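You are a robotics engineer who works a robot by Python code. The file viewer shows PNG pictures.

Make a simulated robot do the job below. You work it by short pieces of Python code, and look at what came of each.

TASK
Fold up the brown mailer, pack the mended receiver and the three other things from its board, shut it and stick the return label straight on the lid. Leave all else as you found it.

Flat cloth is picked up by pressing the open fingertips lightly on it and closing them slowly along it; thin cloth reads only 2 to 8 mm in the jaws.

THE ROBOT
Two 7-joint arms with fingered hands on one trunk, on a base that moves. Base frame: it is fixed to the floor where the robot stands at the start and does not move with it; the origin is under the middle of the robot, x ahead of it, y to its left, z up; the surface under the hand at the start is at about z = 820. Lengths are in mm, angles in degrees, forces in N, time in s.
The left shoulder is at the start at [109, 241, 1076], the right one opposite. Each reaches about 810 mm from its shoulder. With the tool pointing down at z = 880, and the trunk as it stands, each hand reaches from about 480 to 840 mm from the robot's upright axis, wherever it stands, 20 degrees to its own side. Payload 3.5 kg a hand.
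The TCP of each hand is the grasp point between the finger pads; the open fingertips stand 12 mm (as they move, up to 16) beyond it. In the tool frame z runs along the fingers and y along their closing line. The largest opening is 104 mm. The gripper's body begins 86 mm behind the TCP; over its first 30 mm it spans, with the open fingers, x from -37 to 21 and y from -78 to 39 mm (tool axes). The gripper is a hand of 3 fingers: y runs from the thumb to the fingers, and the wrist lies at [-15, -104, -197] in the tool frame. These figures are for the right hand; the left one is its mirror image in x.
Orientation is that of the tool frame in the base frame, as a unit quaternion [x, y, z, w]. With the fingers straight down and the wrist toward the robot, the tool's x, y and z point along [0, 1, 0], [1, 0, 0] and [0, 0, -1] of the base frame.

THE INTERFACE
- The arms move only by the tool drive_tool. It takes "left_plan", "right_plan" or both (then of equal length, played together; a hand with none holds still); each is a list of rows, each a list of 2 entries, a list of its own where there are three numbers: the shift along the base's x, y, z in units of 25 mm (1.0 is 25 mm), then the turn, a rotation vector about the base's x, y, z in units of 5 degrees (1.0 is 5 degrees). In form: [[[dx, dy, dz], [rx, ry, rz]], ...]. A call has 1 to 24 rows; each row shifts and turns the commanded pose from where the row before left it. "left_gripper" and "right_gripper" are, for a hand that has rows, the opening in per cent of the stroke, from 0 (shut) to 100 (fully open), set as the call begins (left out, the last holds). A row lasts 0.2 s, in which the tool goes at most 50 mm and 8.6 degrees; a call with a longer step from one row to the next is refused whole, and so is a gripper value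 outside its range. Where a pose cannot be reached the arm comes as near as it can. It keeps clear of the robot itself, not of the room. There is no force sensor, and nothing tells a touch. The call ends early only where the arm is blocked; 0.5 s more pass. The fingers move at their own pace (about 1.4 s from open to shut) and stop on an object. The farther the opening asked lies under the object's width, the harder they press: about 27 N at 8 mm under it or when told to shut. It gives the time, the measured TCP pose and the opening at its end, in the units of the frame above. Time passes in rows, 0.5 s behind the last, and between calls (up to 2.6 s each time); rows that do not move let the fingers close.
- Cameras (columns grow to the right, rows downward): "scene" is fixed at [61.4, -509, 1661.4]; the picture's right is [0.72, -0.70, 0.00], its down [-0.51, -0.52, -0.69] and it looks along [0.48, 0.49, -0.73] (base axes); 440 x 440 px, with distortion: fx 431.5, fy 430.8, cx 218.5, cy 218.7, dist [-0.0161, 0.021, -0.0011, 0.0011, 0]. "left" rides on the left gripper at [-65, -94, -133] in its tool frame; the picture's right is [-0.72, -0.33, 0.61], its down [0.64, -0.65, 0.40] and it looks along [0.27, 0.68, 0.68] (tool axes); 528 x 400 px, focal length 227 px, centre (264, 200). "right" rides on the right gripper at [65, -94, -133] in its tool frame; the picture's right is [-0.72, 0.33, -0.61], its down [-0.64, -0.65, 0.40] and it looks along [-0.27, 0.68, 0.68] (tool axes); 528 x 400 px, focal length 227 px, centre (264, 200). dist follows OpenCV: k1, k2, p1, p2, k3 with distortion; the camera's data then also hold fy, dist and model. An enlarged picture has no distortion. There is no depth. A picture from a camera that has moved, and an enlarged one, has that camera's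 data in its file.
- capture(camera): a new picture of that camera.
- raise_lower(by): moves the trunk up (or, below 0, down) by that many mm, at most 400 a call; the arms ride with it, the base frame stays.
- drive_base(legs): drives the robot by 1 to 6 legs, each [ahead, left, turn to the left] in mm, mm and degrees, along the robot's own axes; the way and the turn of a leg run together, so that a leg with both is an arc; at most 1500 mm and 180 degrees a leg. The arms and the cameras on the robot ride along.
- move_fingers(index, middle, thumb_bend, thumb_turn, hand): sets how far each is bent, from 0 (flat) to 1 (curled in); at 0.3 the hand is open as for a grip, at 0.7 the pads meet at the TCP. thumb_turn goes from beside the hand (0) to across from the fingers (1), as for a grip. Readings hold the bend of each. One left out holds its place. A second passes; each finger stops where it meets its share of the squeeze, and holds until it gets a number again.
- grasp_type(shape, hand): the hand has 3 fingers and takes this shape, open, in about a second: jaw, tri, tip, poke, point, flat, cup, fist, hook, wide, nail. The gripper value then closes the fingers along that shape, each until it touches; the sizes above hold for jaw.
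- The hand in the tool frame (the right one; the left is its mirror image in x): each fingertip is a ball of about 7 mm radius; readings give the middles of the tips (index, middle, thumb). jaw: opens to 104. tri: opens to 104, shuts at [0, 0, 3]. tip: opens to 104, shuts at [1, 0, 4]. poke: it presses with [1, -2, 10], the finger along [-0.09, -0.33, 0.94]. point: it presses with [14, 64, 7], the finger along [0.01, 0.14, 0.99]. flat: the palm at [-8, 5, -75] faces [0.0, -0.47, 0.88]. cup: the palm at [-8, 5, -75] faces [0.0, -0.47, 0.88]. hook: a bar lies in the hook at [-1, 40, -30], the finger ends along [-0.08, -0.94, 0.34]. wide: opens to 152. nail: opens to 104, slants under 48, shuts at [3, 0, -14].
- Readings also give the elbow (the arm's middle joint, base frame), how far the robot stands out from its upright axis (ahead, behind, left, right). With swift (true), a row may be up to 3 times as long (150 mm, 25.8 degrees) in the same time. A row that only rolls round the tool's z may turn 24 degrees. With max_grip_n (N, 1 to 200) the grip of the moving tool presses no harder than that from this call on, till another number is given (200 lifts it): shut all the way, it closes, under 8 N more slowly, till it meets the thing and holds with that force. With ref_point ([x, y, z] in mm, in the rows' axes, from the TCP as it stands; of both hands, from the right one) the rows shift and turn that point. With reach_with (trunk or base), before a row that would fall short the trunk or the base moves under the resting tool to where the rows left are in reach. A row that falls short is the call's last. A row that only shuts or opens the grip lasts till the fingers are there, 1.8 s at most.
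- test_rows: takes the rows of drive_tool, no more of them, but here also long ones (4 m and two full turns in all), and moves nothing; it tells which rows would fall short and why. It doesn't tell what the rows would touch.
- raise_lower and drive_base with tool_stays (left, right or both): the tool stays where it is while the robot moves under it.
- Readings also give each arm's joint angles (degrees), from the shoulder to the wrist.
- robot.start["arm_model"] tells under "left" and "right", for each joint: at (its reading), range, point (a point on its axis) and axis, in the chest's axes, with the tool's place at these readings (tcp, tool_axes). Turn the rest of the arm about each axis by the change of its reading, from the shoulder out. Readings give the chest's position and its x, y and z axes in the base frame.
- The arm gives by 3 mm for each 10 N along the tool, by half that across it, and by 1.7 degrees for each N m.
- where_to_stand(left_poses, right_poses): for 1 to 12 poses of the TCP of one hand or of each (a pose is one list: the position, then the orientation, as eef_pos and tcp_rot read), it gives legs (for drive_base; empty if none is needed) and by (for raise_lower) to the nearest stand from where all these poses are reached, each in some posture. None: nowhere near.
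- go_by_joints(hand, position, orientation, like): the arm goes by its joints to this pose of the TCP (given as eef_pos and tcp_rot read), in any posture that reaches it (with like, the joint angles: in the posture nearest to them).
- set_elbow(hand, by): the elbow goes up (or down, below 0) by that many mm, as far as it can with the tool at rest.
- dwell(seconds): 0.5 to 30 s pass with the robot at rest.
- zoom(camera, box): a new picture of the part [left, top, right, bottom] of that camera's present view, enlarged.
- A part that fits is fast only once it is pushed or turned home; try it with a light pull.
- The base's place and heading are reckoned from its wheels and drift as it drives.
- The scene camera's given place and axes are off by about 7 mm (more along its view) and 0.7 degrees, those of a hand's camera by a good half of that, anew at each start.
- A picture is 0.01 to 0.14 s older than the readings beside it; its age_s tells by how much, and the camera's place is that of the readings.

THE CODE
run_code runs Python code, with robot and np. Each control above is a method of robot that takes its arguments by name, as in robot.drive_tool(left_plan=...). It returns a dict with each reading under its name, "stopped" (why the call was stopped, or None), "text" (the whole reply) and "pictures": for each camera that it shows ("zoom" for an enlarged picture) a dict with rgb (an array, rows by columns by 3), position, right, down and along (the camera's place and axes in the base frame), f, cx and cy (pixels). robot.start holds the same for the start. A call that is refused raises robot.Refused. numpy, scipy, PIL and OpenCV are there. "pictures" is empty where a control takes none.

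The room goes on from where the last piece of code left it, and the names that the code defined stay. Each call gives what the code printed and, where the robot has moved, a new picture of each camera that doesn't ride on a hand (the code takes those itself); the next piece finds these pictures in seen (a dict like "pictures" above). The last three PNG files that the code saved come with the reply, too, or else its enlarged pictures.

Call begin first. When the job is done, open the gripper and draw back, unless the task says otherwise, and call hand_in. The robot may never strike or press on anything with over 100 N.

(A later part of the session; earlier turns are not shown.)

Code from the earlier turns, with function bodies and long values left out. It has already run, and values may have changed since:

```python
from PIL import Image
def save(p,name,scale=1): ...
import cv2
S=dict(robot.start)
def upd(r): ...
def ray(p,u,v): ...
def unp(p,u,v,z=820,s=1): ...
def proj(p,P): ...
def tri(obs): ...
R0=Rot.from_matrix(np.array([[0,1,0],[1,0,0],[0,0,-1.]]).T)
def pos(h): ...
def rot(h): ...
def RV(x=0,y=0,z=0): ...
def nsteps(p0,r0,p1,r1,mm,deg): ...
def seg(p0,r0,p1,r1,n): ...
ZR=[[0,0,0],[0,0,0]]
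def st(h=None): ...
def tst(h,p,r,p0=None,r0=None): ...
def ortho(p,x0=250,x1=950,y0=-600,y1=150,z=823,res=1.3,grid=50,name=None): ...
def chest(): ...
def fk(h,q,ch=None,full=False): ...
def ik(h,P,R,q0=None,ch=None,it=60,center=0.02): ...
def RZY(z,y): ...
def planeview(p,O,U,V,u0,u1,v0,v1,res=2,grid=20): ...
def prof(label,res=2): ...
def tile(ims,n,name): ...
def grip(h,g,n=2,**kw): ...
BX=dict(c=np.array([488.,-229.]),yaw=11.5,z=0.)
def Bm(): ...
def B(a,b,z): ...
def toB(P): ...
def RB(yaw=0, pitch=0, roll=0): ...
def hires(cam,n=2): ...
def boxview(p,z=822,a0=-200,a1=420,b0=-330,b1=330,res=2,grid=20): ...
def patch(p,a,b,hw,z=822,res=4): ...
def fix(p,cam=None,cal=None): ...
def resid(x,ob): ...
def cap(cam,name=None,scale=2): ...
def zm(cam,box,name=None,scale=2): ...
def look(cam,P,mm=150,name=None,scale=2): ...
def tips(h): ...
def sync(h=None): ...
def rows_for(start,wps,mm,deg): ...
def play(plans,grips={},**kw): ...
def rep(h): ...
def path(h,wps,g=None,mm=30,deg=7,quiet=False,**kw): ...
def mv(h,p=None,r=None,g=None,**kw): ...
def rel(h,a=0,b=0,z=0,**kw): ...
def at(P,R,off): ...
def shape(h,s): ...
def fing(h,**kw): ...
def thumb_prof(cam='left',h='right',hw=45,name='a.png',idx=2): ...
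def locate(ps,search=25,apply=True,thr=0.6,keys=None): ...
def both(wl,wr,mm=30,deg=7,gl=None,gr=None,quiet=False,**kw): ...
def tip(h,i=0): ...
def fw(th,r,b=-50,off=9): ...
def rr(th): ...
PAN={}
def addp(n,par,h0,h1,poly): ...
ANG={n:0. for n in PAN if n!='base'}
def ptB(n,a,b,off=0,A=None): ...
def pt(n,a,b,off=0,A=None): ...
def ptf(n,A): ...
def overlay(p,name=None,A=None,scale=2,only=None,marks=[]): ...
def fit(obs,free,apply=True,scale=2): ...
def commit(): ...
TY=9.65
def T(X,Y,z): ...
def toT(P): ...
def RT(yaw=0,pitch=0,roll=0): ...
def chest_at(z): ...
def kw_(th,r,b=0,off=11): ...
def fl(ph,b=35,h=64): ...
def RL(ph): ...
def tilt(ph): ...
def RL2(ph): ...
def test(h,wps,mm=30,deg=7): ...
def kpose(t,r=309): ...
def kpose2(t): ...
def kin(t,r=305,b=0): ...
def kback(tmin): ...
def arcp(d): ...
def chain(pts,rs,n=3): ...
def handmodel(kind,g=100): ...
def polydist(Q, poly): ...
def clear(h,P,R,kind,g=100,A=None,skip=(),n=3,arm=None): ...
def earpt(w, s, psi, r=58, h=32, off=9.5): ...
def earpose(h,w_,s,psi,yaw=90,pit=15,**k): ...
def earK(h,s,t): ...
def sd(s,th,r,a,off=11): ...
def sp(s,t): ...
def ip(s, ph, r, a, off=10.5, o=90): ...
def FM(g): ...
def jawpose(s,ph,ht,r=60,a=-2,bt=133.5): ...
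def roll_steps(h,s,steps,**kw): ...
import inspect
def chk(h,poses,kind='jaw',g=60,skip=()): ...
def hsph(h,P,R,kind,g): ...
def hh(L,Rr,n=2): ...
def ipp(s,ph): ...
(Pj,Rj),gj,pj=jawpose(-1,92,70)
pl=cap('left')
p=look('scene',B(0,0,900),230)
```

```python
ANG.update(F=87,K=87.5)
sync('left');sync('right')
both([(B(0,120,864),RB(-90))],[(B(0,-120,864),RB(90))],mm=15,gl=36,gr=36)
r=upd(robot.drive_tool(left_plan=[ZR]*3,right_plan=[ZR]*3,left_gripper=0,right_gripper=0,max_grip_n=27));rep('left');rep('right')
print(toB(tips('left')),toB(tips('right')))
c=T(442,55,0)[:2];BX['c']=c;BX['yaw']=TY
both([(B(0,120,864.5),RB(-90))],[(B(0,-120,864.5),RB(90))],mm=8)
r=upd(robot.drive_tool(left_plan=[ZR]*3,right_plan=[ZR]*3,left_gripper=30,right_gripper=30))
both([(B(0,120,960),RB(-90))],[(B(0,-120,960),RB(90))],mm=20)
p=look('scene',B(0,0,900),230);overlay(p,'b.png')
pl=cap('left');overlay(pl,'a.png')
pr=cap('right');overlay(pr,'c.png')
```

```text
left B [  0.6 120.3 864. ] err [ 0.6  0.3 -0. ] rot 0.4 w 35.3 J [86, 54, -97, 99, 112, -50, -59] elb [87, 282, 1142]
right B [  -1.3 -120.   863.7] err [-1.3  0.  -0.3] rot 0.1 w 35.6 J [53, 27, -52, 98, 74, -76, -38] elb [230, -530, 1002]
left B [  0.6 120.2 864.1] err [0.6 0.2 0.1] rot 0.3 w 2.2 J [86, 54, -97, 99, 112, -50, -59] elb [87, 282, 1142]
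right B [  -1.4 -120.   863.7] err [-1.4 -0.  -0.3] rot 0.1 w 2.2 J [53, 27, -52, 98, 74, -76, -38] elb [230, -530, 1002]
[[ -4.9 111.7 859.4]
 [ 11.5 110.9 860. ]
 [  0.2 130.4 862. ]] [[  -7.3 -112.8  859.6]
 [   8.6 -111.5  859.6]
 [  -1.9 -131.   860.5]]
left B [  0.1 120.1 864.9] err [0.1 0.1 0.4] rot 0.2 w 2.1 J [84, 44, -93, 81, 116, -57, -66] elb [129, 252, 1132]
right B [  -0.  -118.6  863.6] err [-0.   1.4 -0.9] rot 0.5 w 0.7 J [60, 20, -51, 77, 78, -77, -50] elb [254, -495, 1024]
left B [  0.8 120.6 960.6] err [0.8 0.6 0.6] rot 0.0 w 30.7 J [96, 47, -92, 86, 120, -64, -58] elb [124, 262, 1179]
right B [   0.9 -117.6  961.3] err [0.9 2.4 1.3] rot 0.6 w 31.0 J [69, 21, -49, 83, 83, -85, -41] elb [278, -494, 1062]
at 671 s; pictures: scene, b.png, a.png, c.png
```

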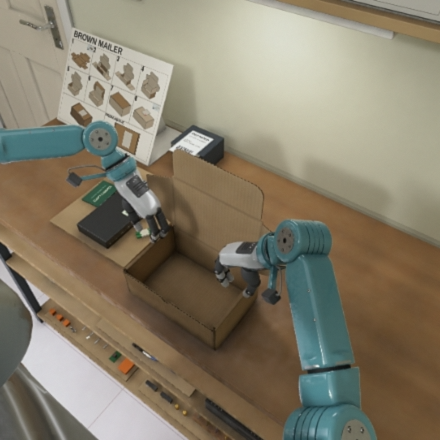

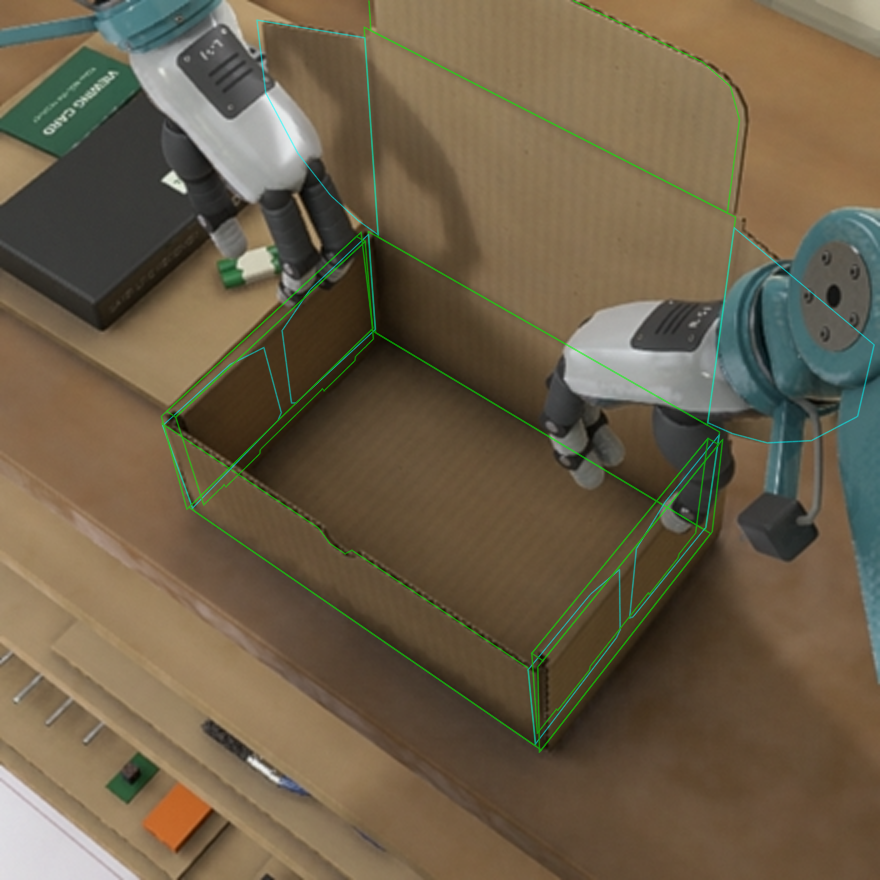

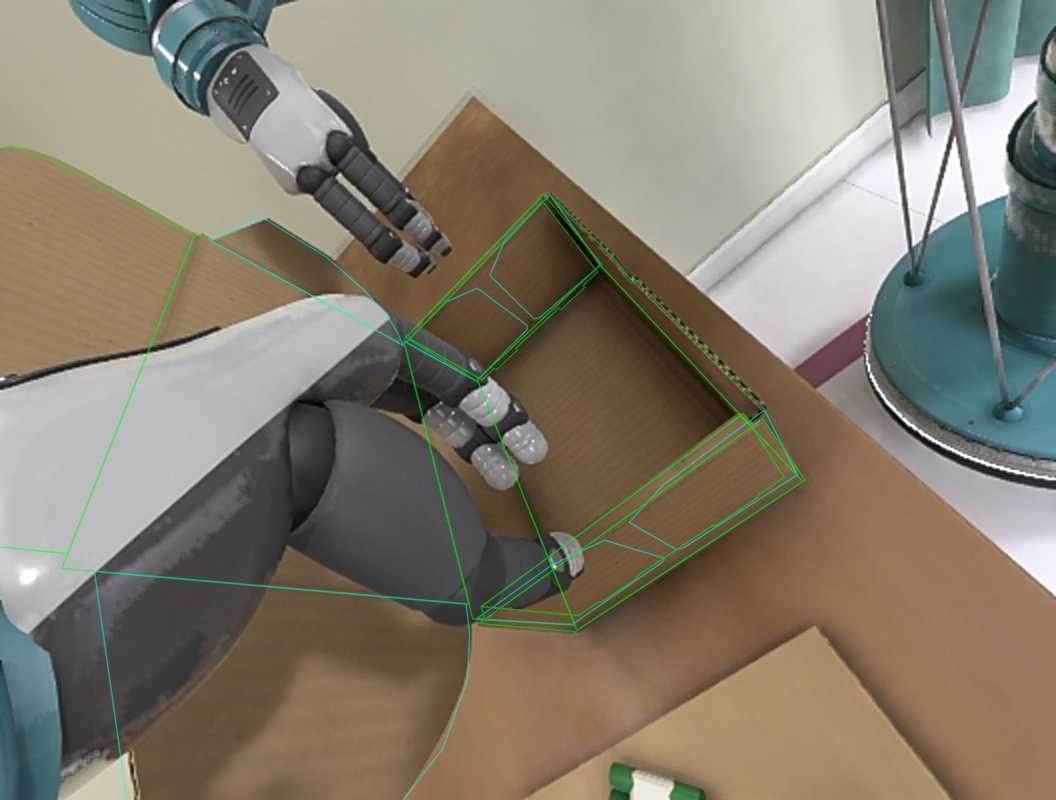

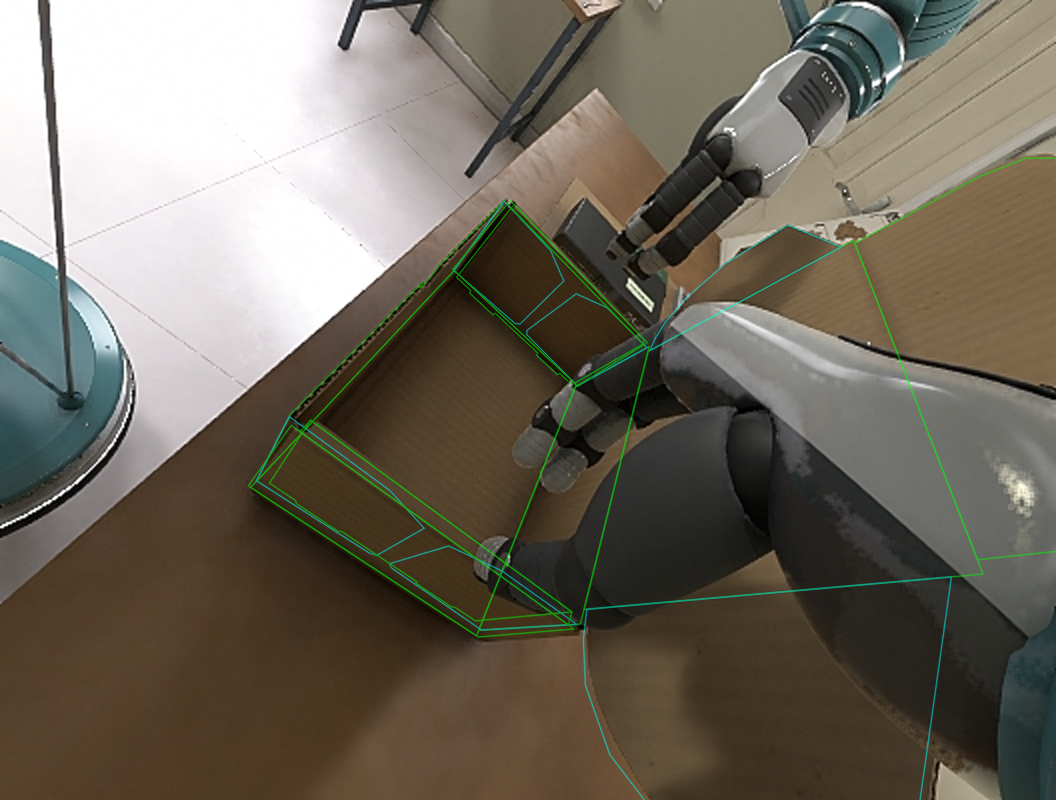

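```python
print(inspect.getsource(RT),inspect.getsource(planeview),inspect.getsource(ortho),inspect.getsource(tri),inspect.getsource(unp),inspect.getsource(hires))
mv('right',B(-60,-200,1000),RB(70,10),quiet=True)
mv('left',B(-50,200,1010),RB(-70,-10),quiet=True)
mv('left',T(430,360,1000),RT(-40,-35),g=100)
pA=cap('left','a.png')
ps=look('scene',T(530,350,830),220,'b.png')
```

```text
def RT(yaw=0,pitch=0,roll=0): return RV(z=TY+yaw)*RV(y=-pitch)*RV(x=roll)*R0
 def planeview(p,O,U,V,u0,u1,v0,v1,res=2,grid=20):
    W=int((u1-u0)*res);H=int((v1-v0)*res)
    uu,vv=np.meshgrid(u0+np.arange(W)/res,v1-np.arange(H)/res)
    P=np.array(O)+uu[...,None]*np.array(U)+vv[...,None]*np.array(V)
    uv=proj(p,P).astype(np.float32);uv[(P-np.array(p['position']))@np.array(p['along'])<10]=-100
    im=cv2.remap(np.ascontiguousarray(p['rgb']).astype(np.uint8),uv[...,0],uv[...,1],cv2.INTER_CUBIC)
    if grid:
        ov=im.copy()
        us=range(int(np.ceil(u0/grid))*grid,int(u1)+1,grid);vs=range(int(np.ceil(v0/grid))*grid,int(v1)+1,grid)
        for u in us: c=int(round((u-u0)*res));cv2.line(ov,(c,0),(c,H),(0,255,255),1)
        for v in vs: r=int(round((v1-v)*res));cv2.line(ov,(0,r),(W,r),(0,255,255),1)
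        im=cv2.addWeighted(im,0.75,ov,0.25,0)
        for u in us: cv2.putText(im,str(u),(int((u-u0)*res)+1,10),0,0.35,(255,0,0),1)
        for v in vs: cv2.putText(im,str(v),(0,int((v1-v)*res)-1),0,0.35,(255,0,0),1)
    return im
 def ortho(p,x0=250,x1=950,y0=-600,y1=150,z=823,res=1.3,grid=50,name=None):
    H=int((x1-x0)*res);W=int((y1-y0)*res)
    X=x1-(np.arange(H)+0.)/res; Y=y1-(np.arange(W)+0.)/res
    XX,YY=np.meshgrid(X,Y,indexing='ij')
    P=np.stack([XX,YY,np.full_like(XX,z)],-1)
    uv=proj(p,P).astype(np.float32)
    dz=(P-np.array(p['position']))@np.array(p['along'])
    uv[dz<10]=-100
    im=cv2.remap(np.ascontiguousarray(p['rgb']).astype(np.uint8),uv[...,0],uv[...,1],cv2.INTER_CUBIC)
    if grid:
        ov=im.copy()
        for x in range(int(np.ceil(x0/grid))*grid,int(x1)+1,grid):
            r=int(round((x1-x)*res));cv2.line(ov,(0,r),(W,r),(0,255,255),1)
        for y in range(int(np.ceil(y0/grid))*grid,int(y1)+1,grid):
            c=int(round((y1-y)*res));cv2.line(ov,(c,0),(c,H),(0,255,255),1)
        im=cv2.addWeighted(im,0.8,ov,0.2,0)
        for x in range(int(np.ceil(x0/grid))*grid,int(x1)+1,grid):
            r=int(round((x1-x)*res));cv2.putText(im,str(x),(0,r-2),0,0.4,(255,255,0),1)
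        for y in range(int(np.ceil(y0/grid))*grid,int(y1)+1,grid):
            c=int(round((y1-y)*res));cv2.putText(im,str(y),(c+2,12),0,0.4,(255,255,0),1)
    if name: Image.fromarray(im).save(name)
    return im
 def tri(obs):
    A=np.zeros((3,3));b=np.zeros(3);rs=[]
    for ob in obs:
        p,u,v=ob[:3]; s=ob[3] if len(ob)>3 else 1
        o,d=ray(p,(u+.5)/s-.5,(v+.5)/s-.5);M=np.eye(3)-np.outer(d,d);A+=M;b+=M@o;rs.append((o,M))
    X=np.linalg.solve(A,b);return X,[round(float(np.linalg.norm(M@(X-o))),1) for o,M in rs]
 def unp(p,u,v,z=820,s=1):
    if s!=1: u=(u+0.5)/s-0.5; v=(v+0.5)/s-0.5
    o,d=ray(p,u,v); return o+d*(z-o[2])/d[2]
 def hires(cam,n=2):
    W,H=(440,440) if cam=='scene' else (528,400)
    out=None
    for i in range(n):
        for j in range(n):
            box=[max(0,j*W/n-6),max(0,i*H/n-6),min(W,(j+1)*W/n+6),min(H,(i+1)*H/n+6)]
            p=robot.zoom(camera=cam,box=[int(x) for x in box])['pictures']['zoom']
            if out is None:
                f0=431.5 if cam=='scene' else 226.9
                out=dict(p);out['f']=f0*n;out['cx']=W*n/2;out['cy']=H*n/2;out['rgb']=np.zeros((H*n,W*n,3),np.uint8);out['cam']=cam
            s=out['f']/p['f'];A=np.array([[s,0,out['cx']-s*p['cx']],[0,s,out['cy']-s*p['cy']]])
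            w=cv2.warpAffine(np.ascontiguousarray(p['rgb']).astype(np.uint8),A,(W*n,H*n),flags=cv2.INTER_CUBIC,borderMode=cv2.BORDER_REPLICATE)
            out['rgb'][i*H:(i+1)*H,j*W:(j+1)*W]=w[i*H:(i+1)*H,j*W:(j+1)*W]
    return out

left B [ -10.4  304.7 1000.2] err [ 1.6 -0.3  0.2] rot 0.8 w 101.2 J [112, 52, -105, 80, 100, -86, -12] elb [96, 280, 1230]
at 675 s; pictures: scene, a.png, b.png
```

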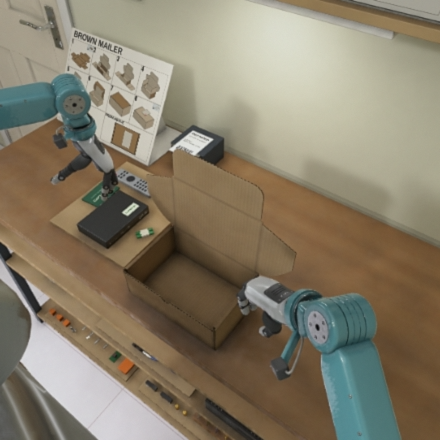

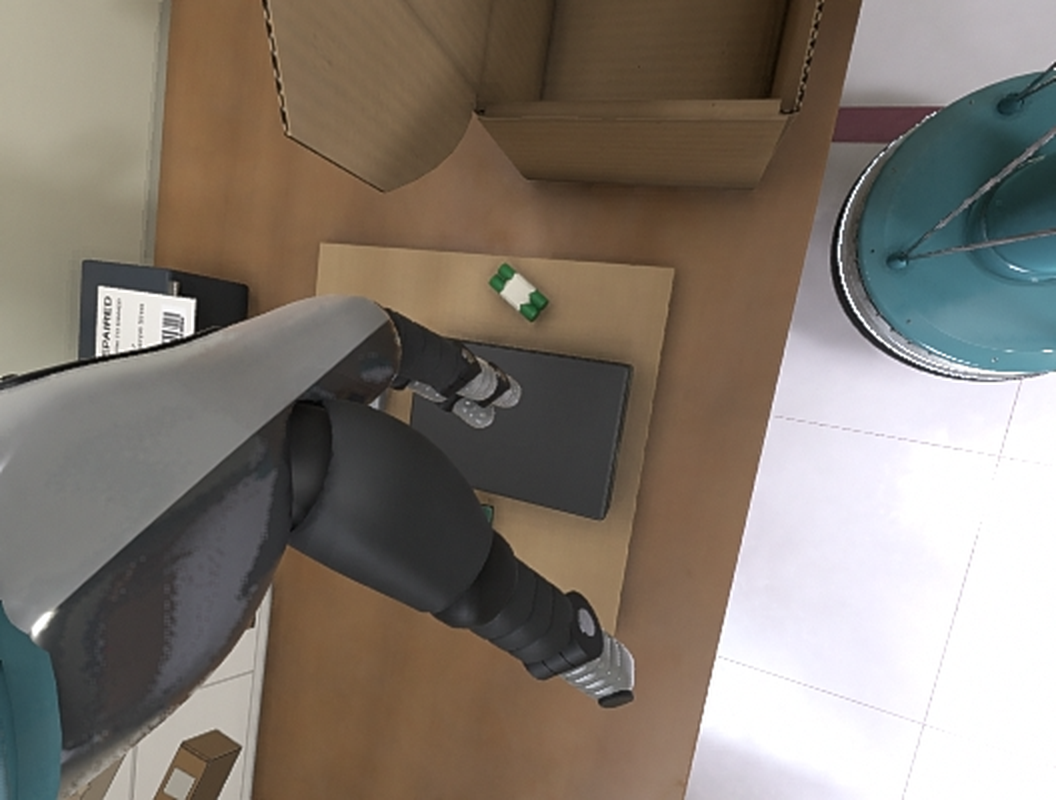

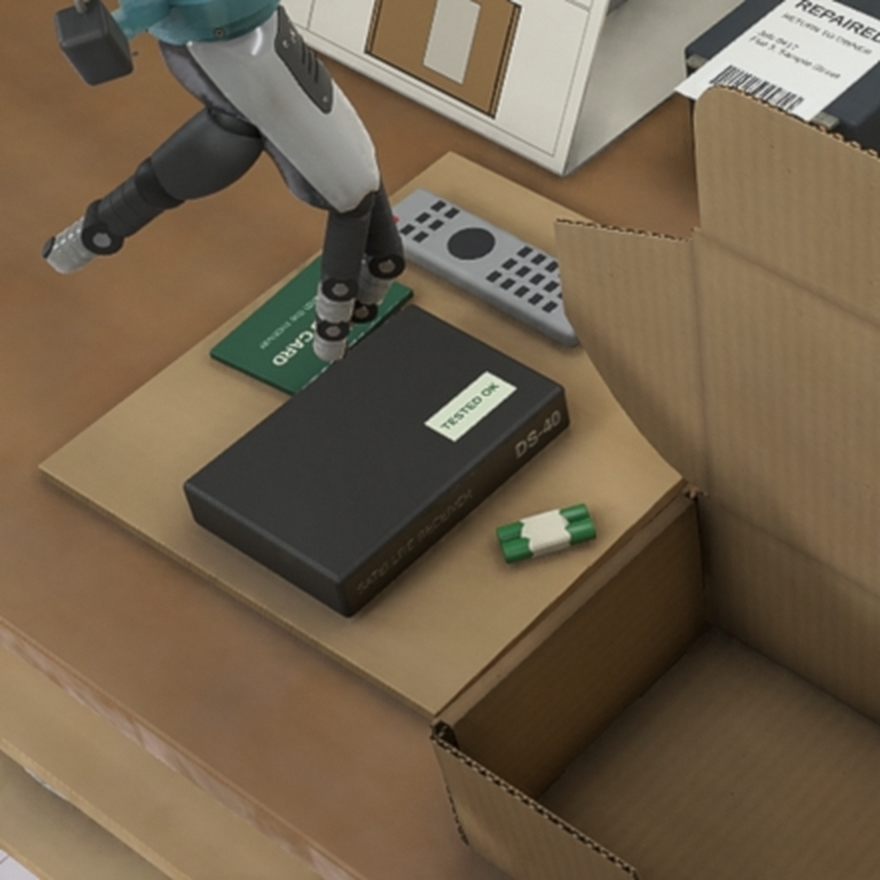

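```python
mv('left',T(500,530,1010),RT(-45,-30))
pB=fix(hires('left',2),'left');save(pB,'a.png',1)
ps=look('scene',T(540,360,830),190,'b.png')
def tview(p,z,X0=380,X1=720,Y0=200,Y1=540,res=2.5):
    return planeview(p,T(0,0,z),-RV(z=TY).apply([0,1,0]),RV(z=TY).apply([1,0,0]),-Y1,-Y0,X0,X1,res,20)
Image.fromarray(tview(pB,828)).save('c.png')
```

```text
STOPPED None | ['left hand out of reach, approached as far as the arm can: row 7 (row 7: the arm is stretched; short by 24.0 mm and 1.0 degrees)']
Traceback (most recent call last):
  File "code108", line 1, in <module>
    mv('left',T(500,530,1010),RT(-45,-30))
    ~~^^^^^^^^^^^^^^^^^^^^^^^^^^^^^^^^^^^^
  File "code19", line 35, in mv
    return path(h,[(CMD[h][0] if p is None else p,CMD[h][1] if r is None else r)],g,**kw)
  File "code19", line 31, in path
    res=play({h:rows_for(CMD[h],wps,mm,deg)},{h:g},**kw)
  File "code19", line 21, in play
    raise RuntimeError('stopped')
RuntimeError: stopped
at 677 s; pictures: scene
```

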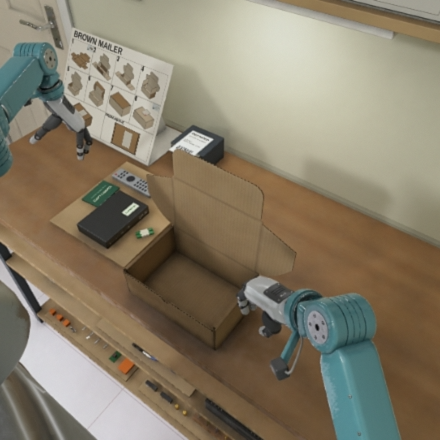

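```python
sync('left');rep('left')
pB=fix(hires('left',2),'left');save(pB,'a.png',1)
ps=look('scene',T(540,360,830),190,'b.png')
def tview(p,z,X0=380,X1=720,Y0=200,Y1=540,res=2.5):
    return planeview(p,T(0,0,z),-RV(z=TY).apply([0,1,0]),RV(z=TY).apply([1,0,0]),-Y1,-Y0,X0,X1,res,20)
Image.fromarray(tview(pB,828)).save('c.png')
```

```text
left B [  49.   452.7 1008.5] err [0. 0. 0.] rot 0.0 w 101.2 J [103, 31, -97, 6, 101, -92, -69] elb [178, 198, 1212]
at 677 s; pictures: a.png, b.png, c.png
```

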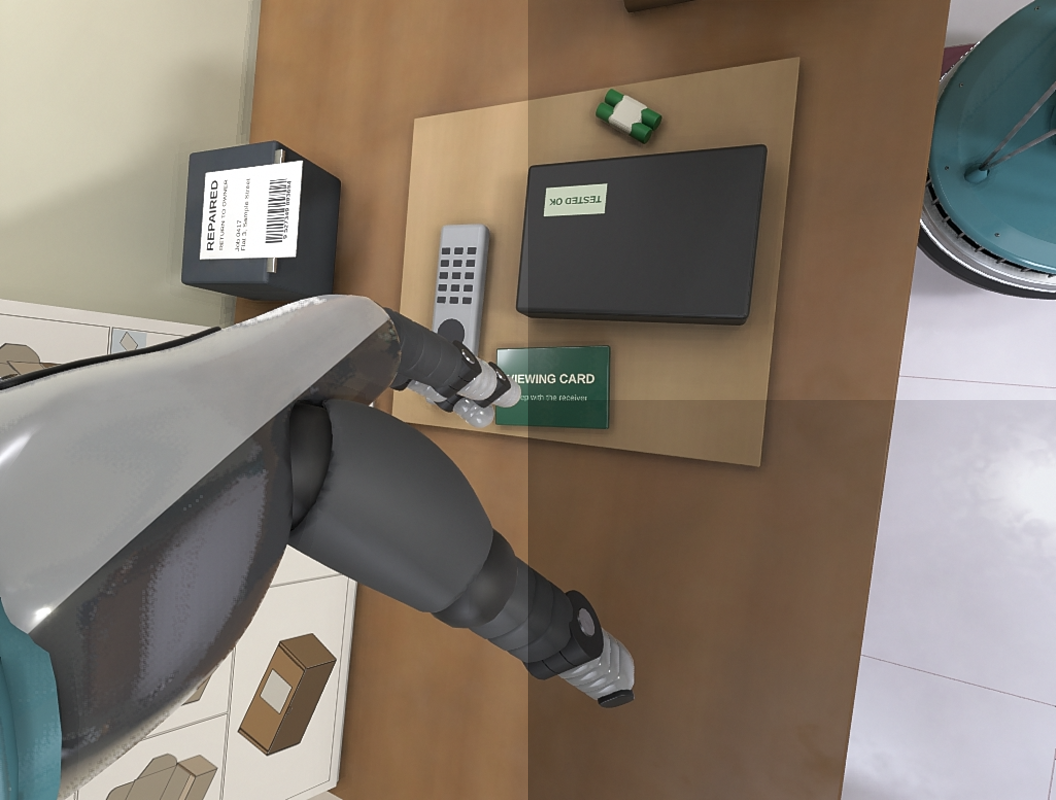

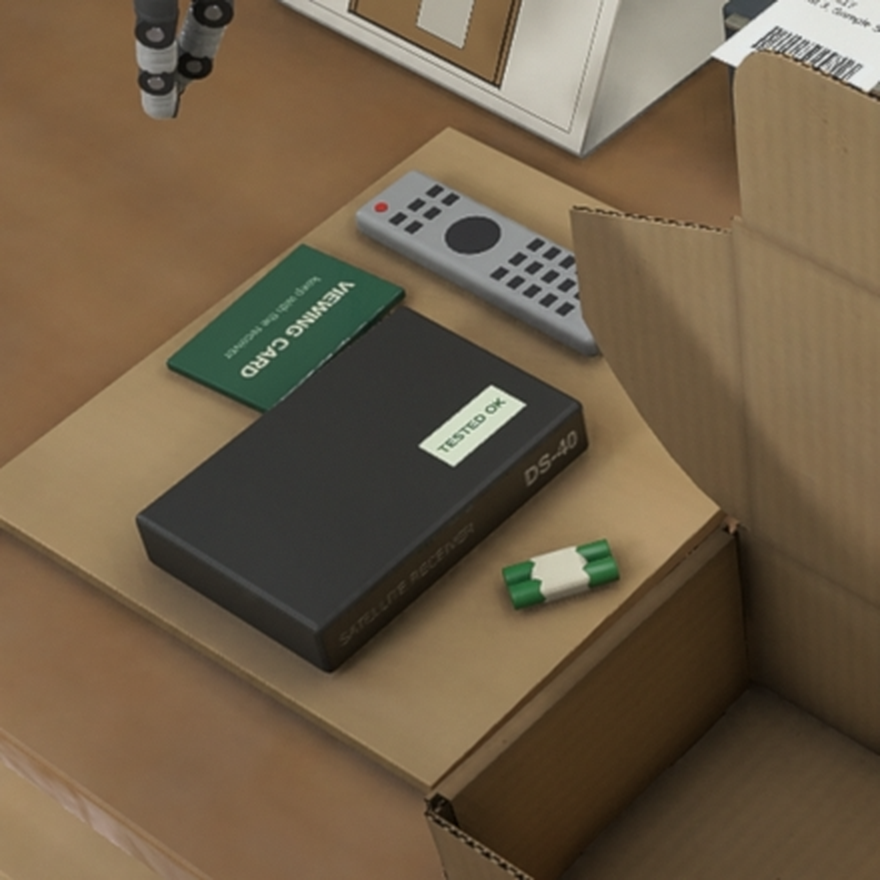

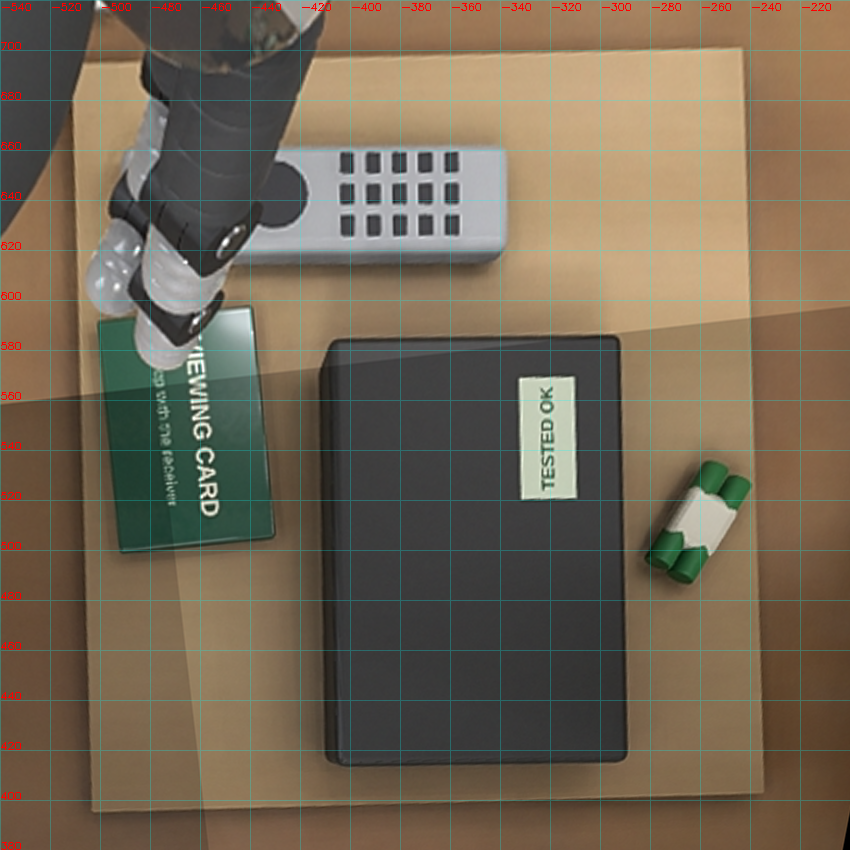

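```python
def t2(nm,a,b):
    X,r=tri([(pB,*a,1),(ps,*b,2)]);print(nm,np.round(toT(X),1),r);return toT(X)
t2('st BR',(545,188),(527,405));t2('st FR',(607,183),(453,466));t2('st FL',(606,213),(419,446));t2('st BL',(544,217),(495,385))
t2('rc FL',(745,319),(136,518));t2('rc FR',(767,146),(325,627));t2('rc BR',(529,166),(583,403));t2('rc BL',(516,311),(400,307))
t2('bd FR',(799,58),(430,789));t2('bd BL',(392,422),(449,128))
t2('cd BR',(498,348),(405,291));t2('cd FR',(610,346),(267,408));t2('cd FL',(608,428),(167,362));t2('cd BL',(496,424),(303,244))
t2('rm circ',(451,332),(472,235));t2('rm btn',(443,300),(499,273));t2('rm btn2',(446,250),(566,309)) 
t2('bat',(629,116),(561,571))
def tv2(p,z,X0,X1,Y0,Y1,res): return planeview(p,T(0,0,z),-RV(z=TY).apply([0,1,0]),RV(z=TY).apply([1,0,0]),-Y1,-Y0,X0,X1,res,10)
Image.fromarray(np.hstack([tv2(pB,856,400,600,280,430,4),tv2(ps,856,400,600,280,430,4)])).save('a.png')
pc=look('left',T(545,465,830),70,'b.png')
pc2=look('scene',T(545,465,830),80,'c.png')
```

```text
st BR [559.9 323.4 857. ] [1.3, 1.3]
st FR [514.6 322.8 858.3] [1.4, 1.4]
st FL [513.8 342.7 858. ] [2.2, 2.2]
st BL [559.9 343.4 856.1] [2.5, 2.5]
rc FL [418.5 410.  855.6] [1.6, 1.6]
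rc FR [420.4 304.1 856.9] [3.6, 3.6]
rc BR [575.3 305.9 855.5] [1.6, 1.6]
rc BL [573.  412.3 855.1] [1.1, 1.1]
bd FR [403.9 233.9 826.1] [1.1, 1.1]
bd BL [700.6 514.3 821.5] [1.8, 1.8]
cd BR [596.5 438.9 831.7] [1.9, 1.9]
cd FR [504.7 430.8 836. ] [1.9, 1.9]
cd FL [499.9 490.6 833.6] [2.1, 2.1]
cd BL [591.4 500.5 831.6] [2.1, 2.1]
rm circ [634.1 430.1 843.6] [1.6, 1.6]
rm btn [633.9 405.9 843.5] [7.6, 7.6]
rm btn2 [635.3 365.6 843. ] [8.2, 8.2]
bat [511.  263.9 833.9] [2.4, 2.4]
at 677 s; pictures: a.png, b.png, c.png
```

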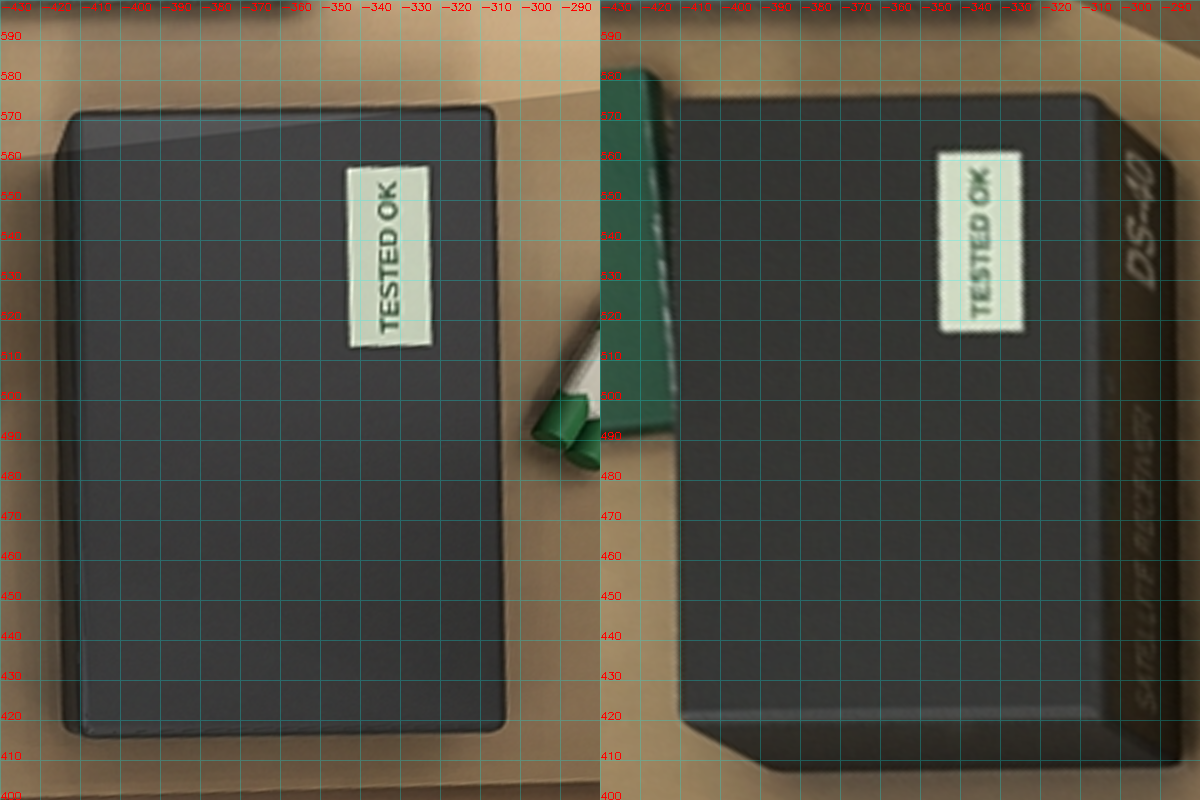

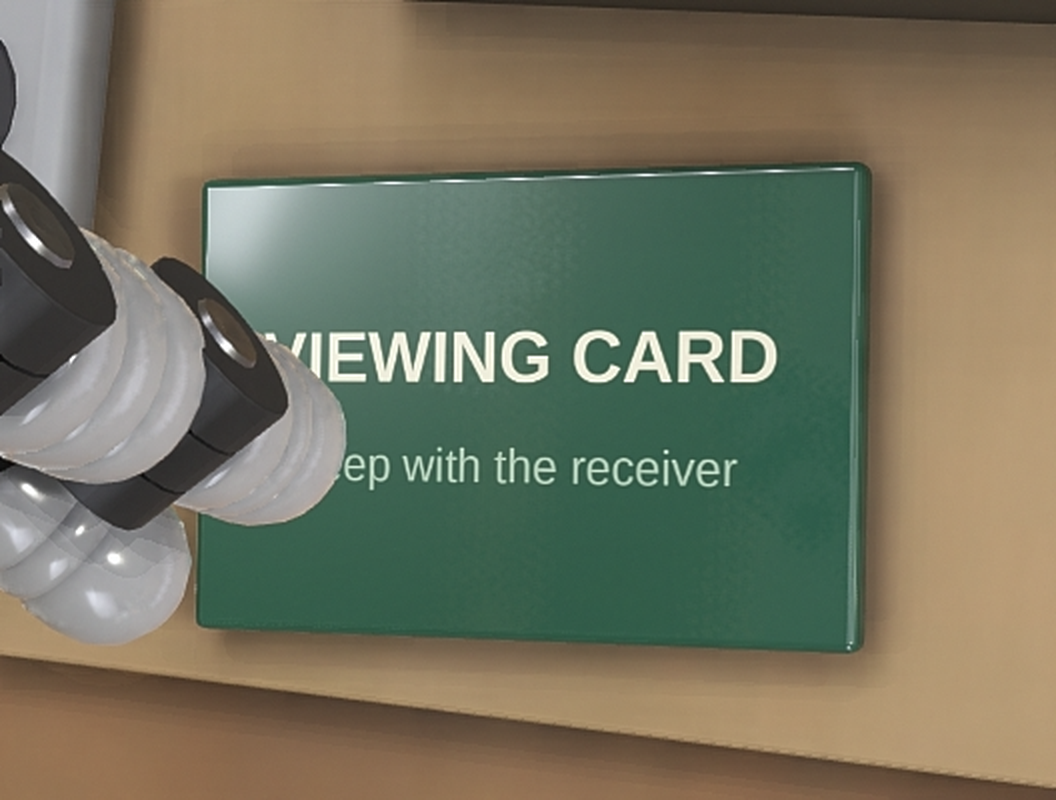

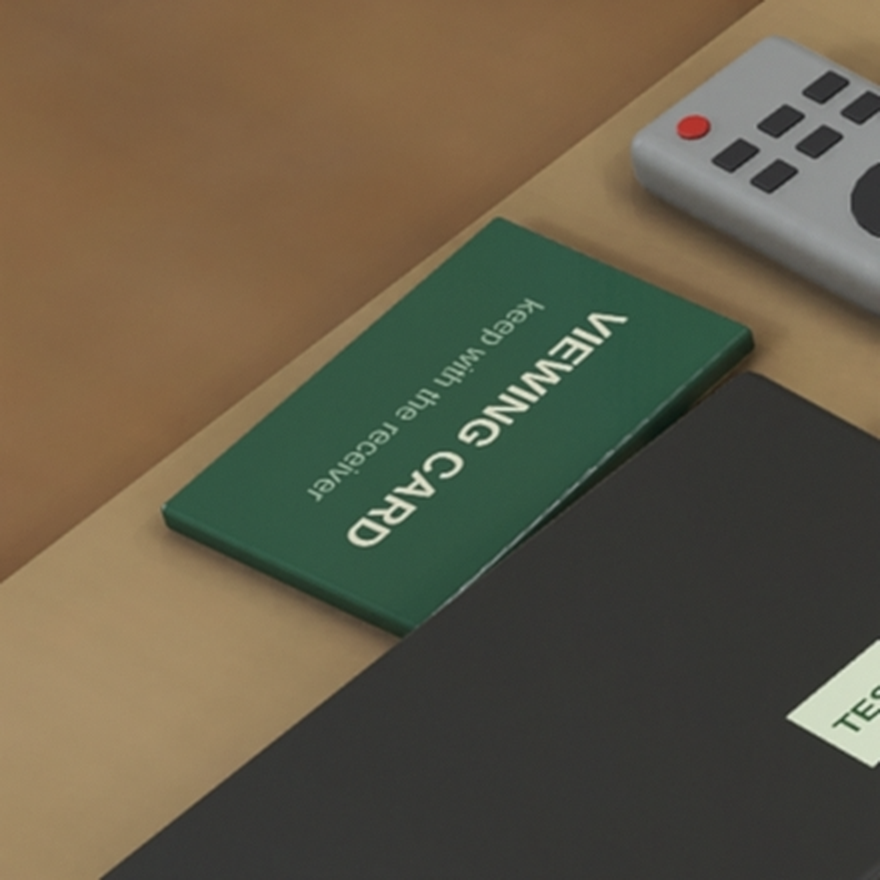

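```python
mv('left',T(450,420,1010),RT(-70,-5))
print(S['robot x, y, heading'],S['chest position'],S['trunk travel left (down, up)'])
def RTr(yaw,roll,pitch=0): return RV(z=TY+yaw)*RV(y=-pitch)*RV(x=roll)*R0
for roll in (0,-10,-20,-30,10):
    print('roll',roll,'wrist',np.round(toB(RTr(0,roll).apply([15,-104,-197])+B(0,0,847))))
    chk('left',[('pick',(T(497,358,848),RTr(-89,roll))),('up',(T(440,358,965),RTr(-89,roll))),('turn',(T(425,300,965),RTr(0,roll))),('over',(B(0,0,965),RTr(0,roll))),('in',(B(0,0,847),RTr(0,roll)))])
```

```text
left B [   7.7  365.2 1011.4] err [-0.3  0.2  1.4] rot 0.6 w 101.2 J [102, 65, -89, 68, 119, -81, -67] elb [42, 309, 1197]
[-105.4, -219.9, 9.1] [-51.3, -212.5, 1190.0] [-285.0, 469.0]
roll 0 wrist [-104.   15. 1044.]
pick e 0 0 m 25 [78, 36, -72, 27, 114, -86, -104] elb [152, 220, 1107]
up e 0 0 m 27 [81, 59, -66, 70, 115, -88, -79] elb [65, 296, 1144]
turn e 0 0 m 22 [78, 71, -72, 122, 54, -70, 55] elb [8, 319, 1152]
over e 0 0 m 25 [89, 26, -84, 110, 46, -90, 82] elb [191, 178, 1145]
in e 0 0 m 35 [75, 25, -90, 103, 31, -80, 84] elb [175, 170, 1077]
roll -10 wrist [-104.   49. 1038.]
pick e 26 1 m 0 [83, 23, -83, 2, 121, -97, -109] elb [193, 163, 1116]
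up e 20 6 m 0 [93, 26, -70, 2, 105, -113, -104] elb [194, 178, 1173]
turn e 108 34 m 0 [95, 22, -67, 2, 92, -90, -23] elb [205, 158, 1181]
over e 98 31 m 0 [98, -20, -79, 2, 74, -84, 23] elb [222, -56, 1193]
in e 94 29 m 0 [83, -19, -78, 2, 68, -67, 24] elb [215, -53, 1121]
roll -20 wrist [-104.   81. 1027.]
pick e 54 3 m 0 [84, 22, -87, 2, 123, -103, -102] elb [195, 159, 1116]
up e 6 1 m 0 [94, 25, -132, 2, 164, -115, -99] elb [192, 176, 1147]
turn e 102 32 m 0 [91, 26, -46, 2, 84, -92, -28] elb [190, 184, 1174]
over e 103 33 m 0 [97, -13, -59, 2, 69, -82, 15] elb [230, -20, 1195]
in e 98 30 m 0 [81, -11, -57, 2, 69, -64, 8] elb [224, -8, 1119]
roll -30 wrist [-104.  111. 1010.]
pick e 83 5 m 0 [84, 22, -87, 2, 124, -110, -95] elb [197, 155, 1118]
up e 7 7 m 0 [93, 24, -80, 2, 112, -115, -93] elb [199, 168, 1165]
turn e 95 30 m 0 [87, 30, -46, 2, 97, -93, -31] elb [179, 199, 1156]
over e 106 34 m 0 [94, -7, -55, 2, 81, -80, 5] elb [234, 16, 1181]
in e 98 30 m 0 [77, -3, -46, 2, 83, -63, -11] elb [220, 34, 1098]
roll 10 wrist [-104.  -19. 1044.]
pick e 0 0 m 43 [73, 49, -71, 52, 116, -72, -100] elb [99, 266, 1102]
up e 0 0 m 38 [76, 66, -64, 81, 115, -77, -81] elb [30, 311, 1145]
turn e 0 0 m 21 [78, 65, -72, 123, 47, -81, 55] elb [34, 310, 1144]
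over e 0 0 m 19 [93, 20, -89, 106, 47, -96, 81] elb [208, 149, 1162]
in e 0 0 m 28 [81, 19, -96, 99, 34, -87, 84] elb [197, 140, 1095]
at 679 s; pictures: scene
```

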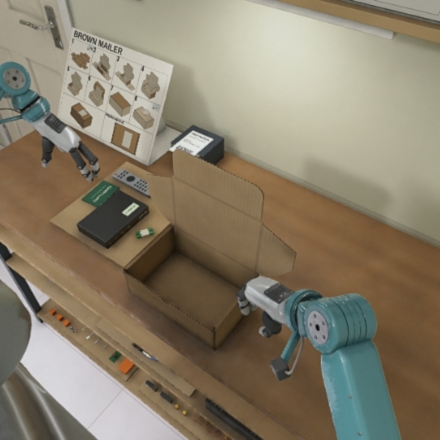

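```python
print(S['stands out'])
mv('left',T(497,358,930),RT(-89),quiet=True)
shape('left','wide');grip('left',80,4,max_grip_n=200);upd(robot.dwell(seconds=1));print(S['left_grip_width'],S['left_fingertips']);sync('left')
test('left',[(T(497,358,848),RT(-89)),(T(497,358,965),RT(-89)),(T(425,358,965),RT(-89)),(T(425,340,965),RT(-45)),(T(425,300,965),RT(0)),(B(-15,0,965),RB(0)),(B(0,0,847),RB(0))])
mv('left',T(497,358,880),RT(-89),mm=15)
print(toT(tips('left')))
pl=cap('left')
def poly(p,pts,name,scale=2,marks=[]):
    im=cv2.resize(np.ascontiguousarray(p['rgb']).astype(np.uint8),None,fx=scale,fy=scale,interpolation=cv2.INTER_CUBIC)
    for P in pts:
        P=np.array(P);cv2.polylines(im,[np.clip(((proj(p,P)+.5)*scale-.5)*16,-1e6,1e6).astype(np.int32)],True,(0,255,0),1,cv2.LINE_AA,4)
    for m_ in marks: cv2.circle(im,tuple(((proj(p,m_)+.5)*scale-.5).astype(int).tolist()),4,(255,0,0),1)
    Image.fromarray(im).save(name)
def rect(X,Y,z,L,W,yaw):
    Rz=RV(z=yaw);return [T(*(np.array([X,Y,z])+Rz.apply([i*L/2,j*W/2,0]))) for i,j in ((1,1),(1,-1),(-1,-1),(-1,1))]
poly(pl,[rect(496.5,358,857,157,107,.9)],'a.png',marks=list(tips('left')))
ps=look('scene',T(497,358,860),130);poly(ps,[rect(496.5,358,857,157,107,.9)],'b.png',marks=list(tips('left')))
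```

```text
[567.0, 240.0, 573.0, 520.0]
121.4 [[-5.9, 66.7, -2.2], [11.3, 68.1, -0.7], [-0.3, -67.5, -4.0]]
every row is in reach
left B [ 54.6 301.8 880.6] err [-0.4 -1.2  0.6] rot 0.3 w 121.4 J [86, 41, -88, 36, 127, -83, -100] elb [143, 240, 1134]
[[491.8 290.  882.5]
 [509.  288.9 881. ]
 [495.3 424.3 884.9]]
at 685 s; pictures: scene, a.png, b.png
```

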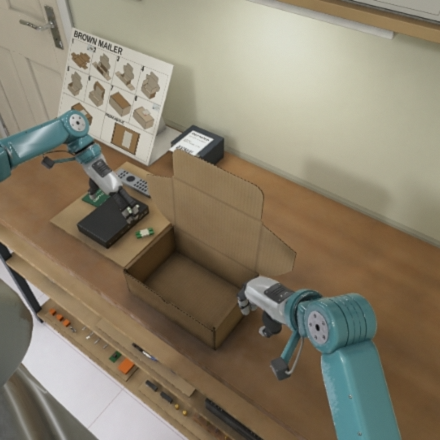

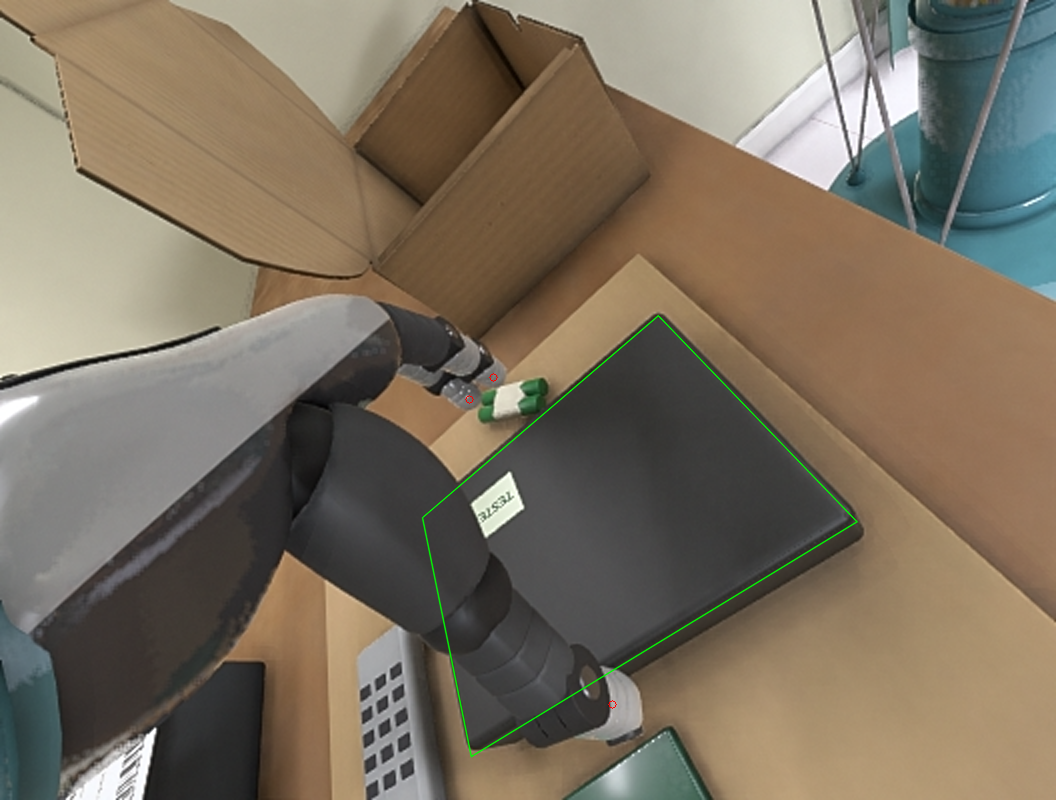

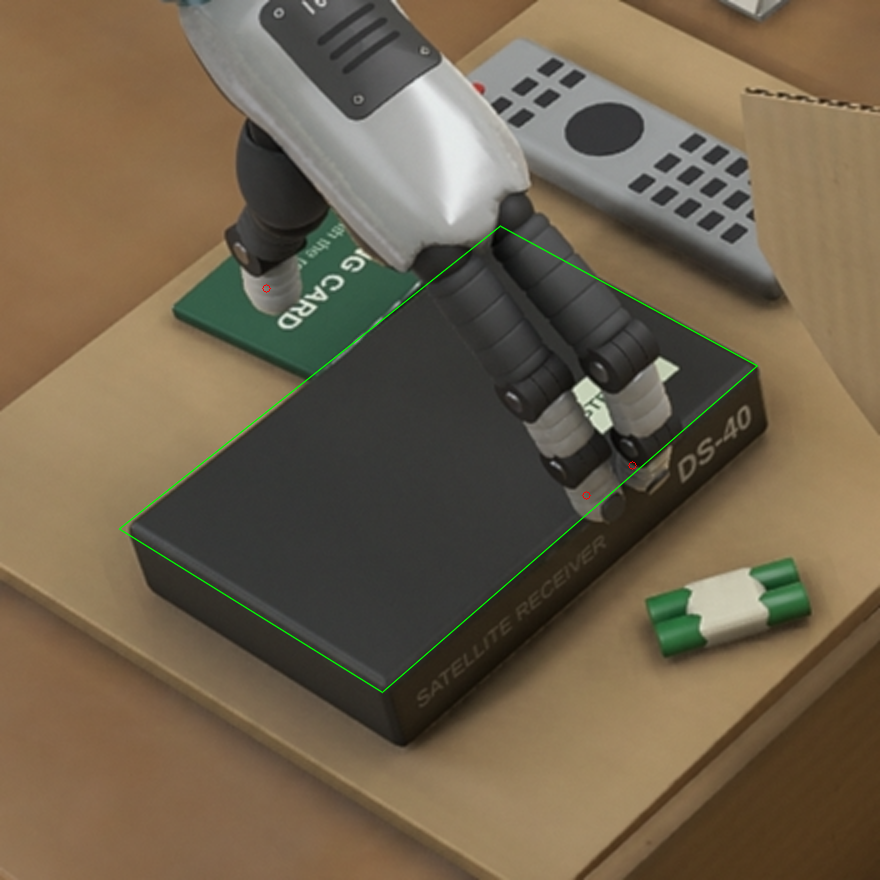

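```python
mv('left',T(496.5,358.5,843.5),RT(-89),mm=8)
grip('left',0,3,max_grip_n=27);grip('left',0,2);rep('left');print(S['left_fingertips'],toT(tips('left')))
rel('left',0,0,24,mm=6)
print(S['left_fingertips'])
P0=pos('left')
ps=look('scene',T(497,358,870),130);poly(ps,[rect(496.5,358,881,157,107,.9)],'b.png',marks=list(tips('left')))
pl=cap('left');poly(pl,[rect(496.5,358,881,157,107,.9)],'a.png',marks=list(tips('left')))
```

```text
left B [ 54.  303.1 842.9] err [-0.5 -0.4 -0.6] rot 0.2 w 121.4 J [82, 36, -88, 25, 128, -83, -106] elb [156, 219, 1113]
left B [ 53.9 305.5 844.8] err [-0.6  2.   1.3] rot 1.0 w 101.3 J [82, 36, -89, 26, 128, -83, -106] elb [157, 220, 1116]
[[-6.0, 61.6, 0.9], [11.5, 59.5, 2.7], [-0.8, -59.9, 1.3]] [[490.9 298.8 842.8]
 [508.4 301.2 841.1]
 [494.2 420.4 844.6]]
left B [ 54.9 303.1 867.1] err [ 0.4 -0.4 -0.4] rot 0.3 w 100.0 J [84, 39, -88, 33, 127, -83, -102] elb [144, 232, 1128]
[[-6.8, 61.0, 1.1], [10.8, 58.6, 4.0], [1.5, -62.4, 1.7]]
at 690 s; pictures: scene, b.png, a.png
```

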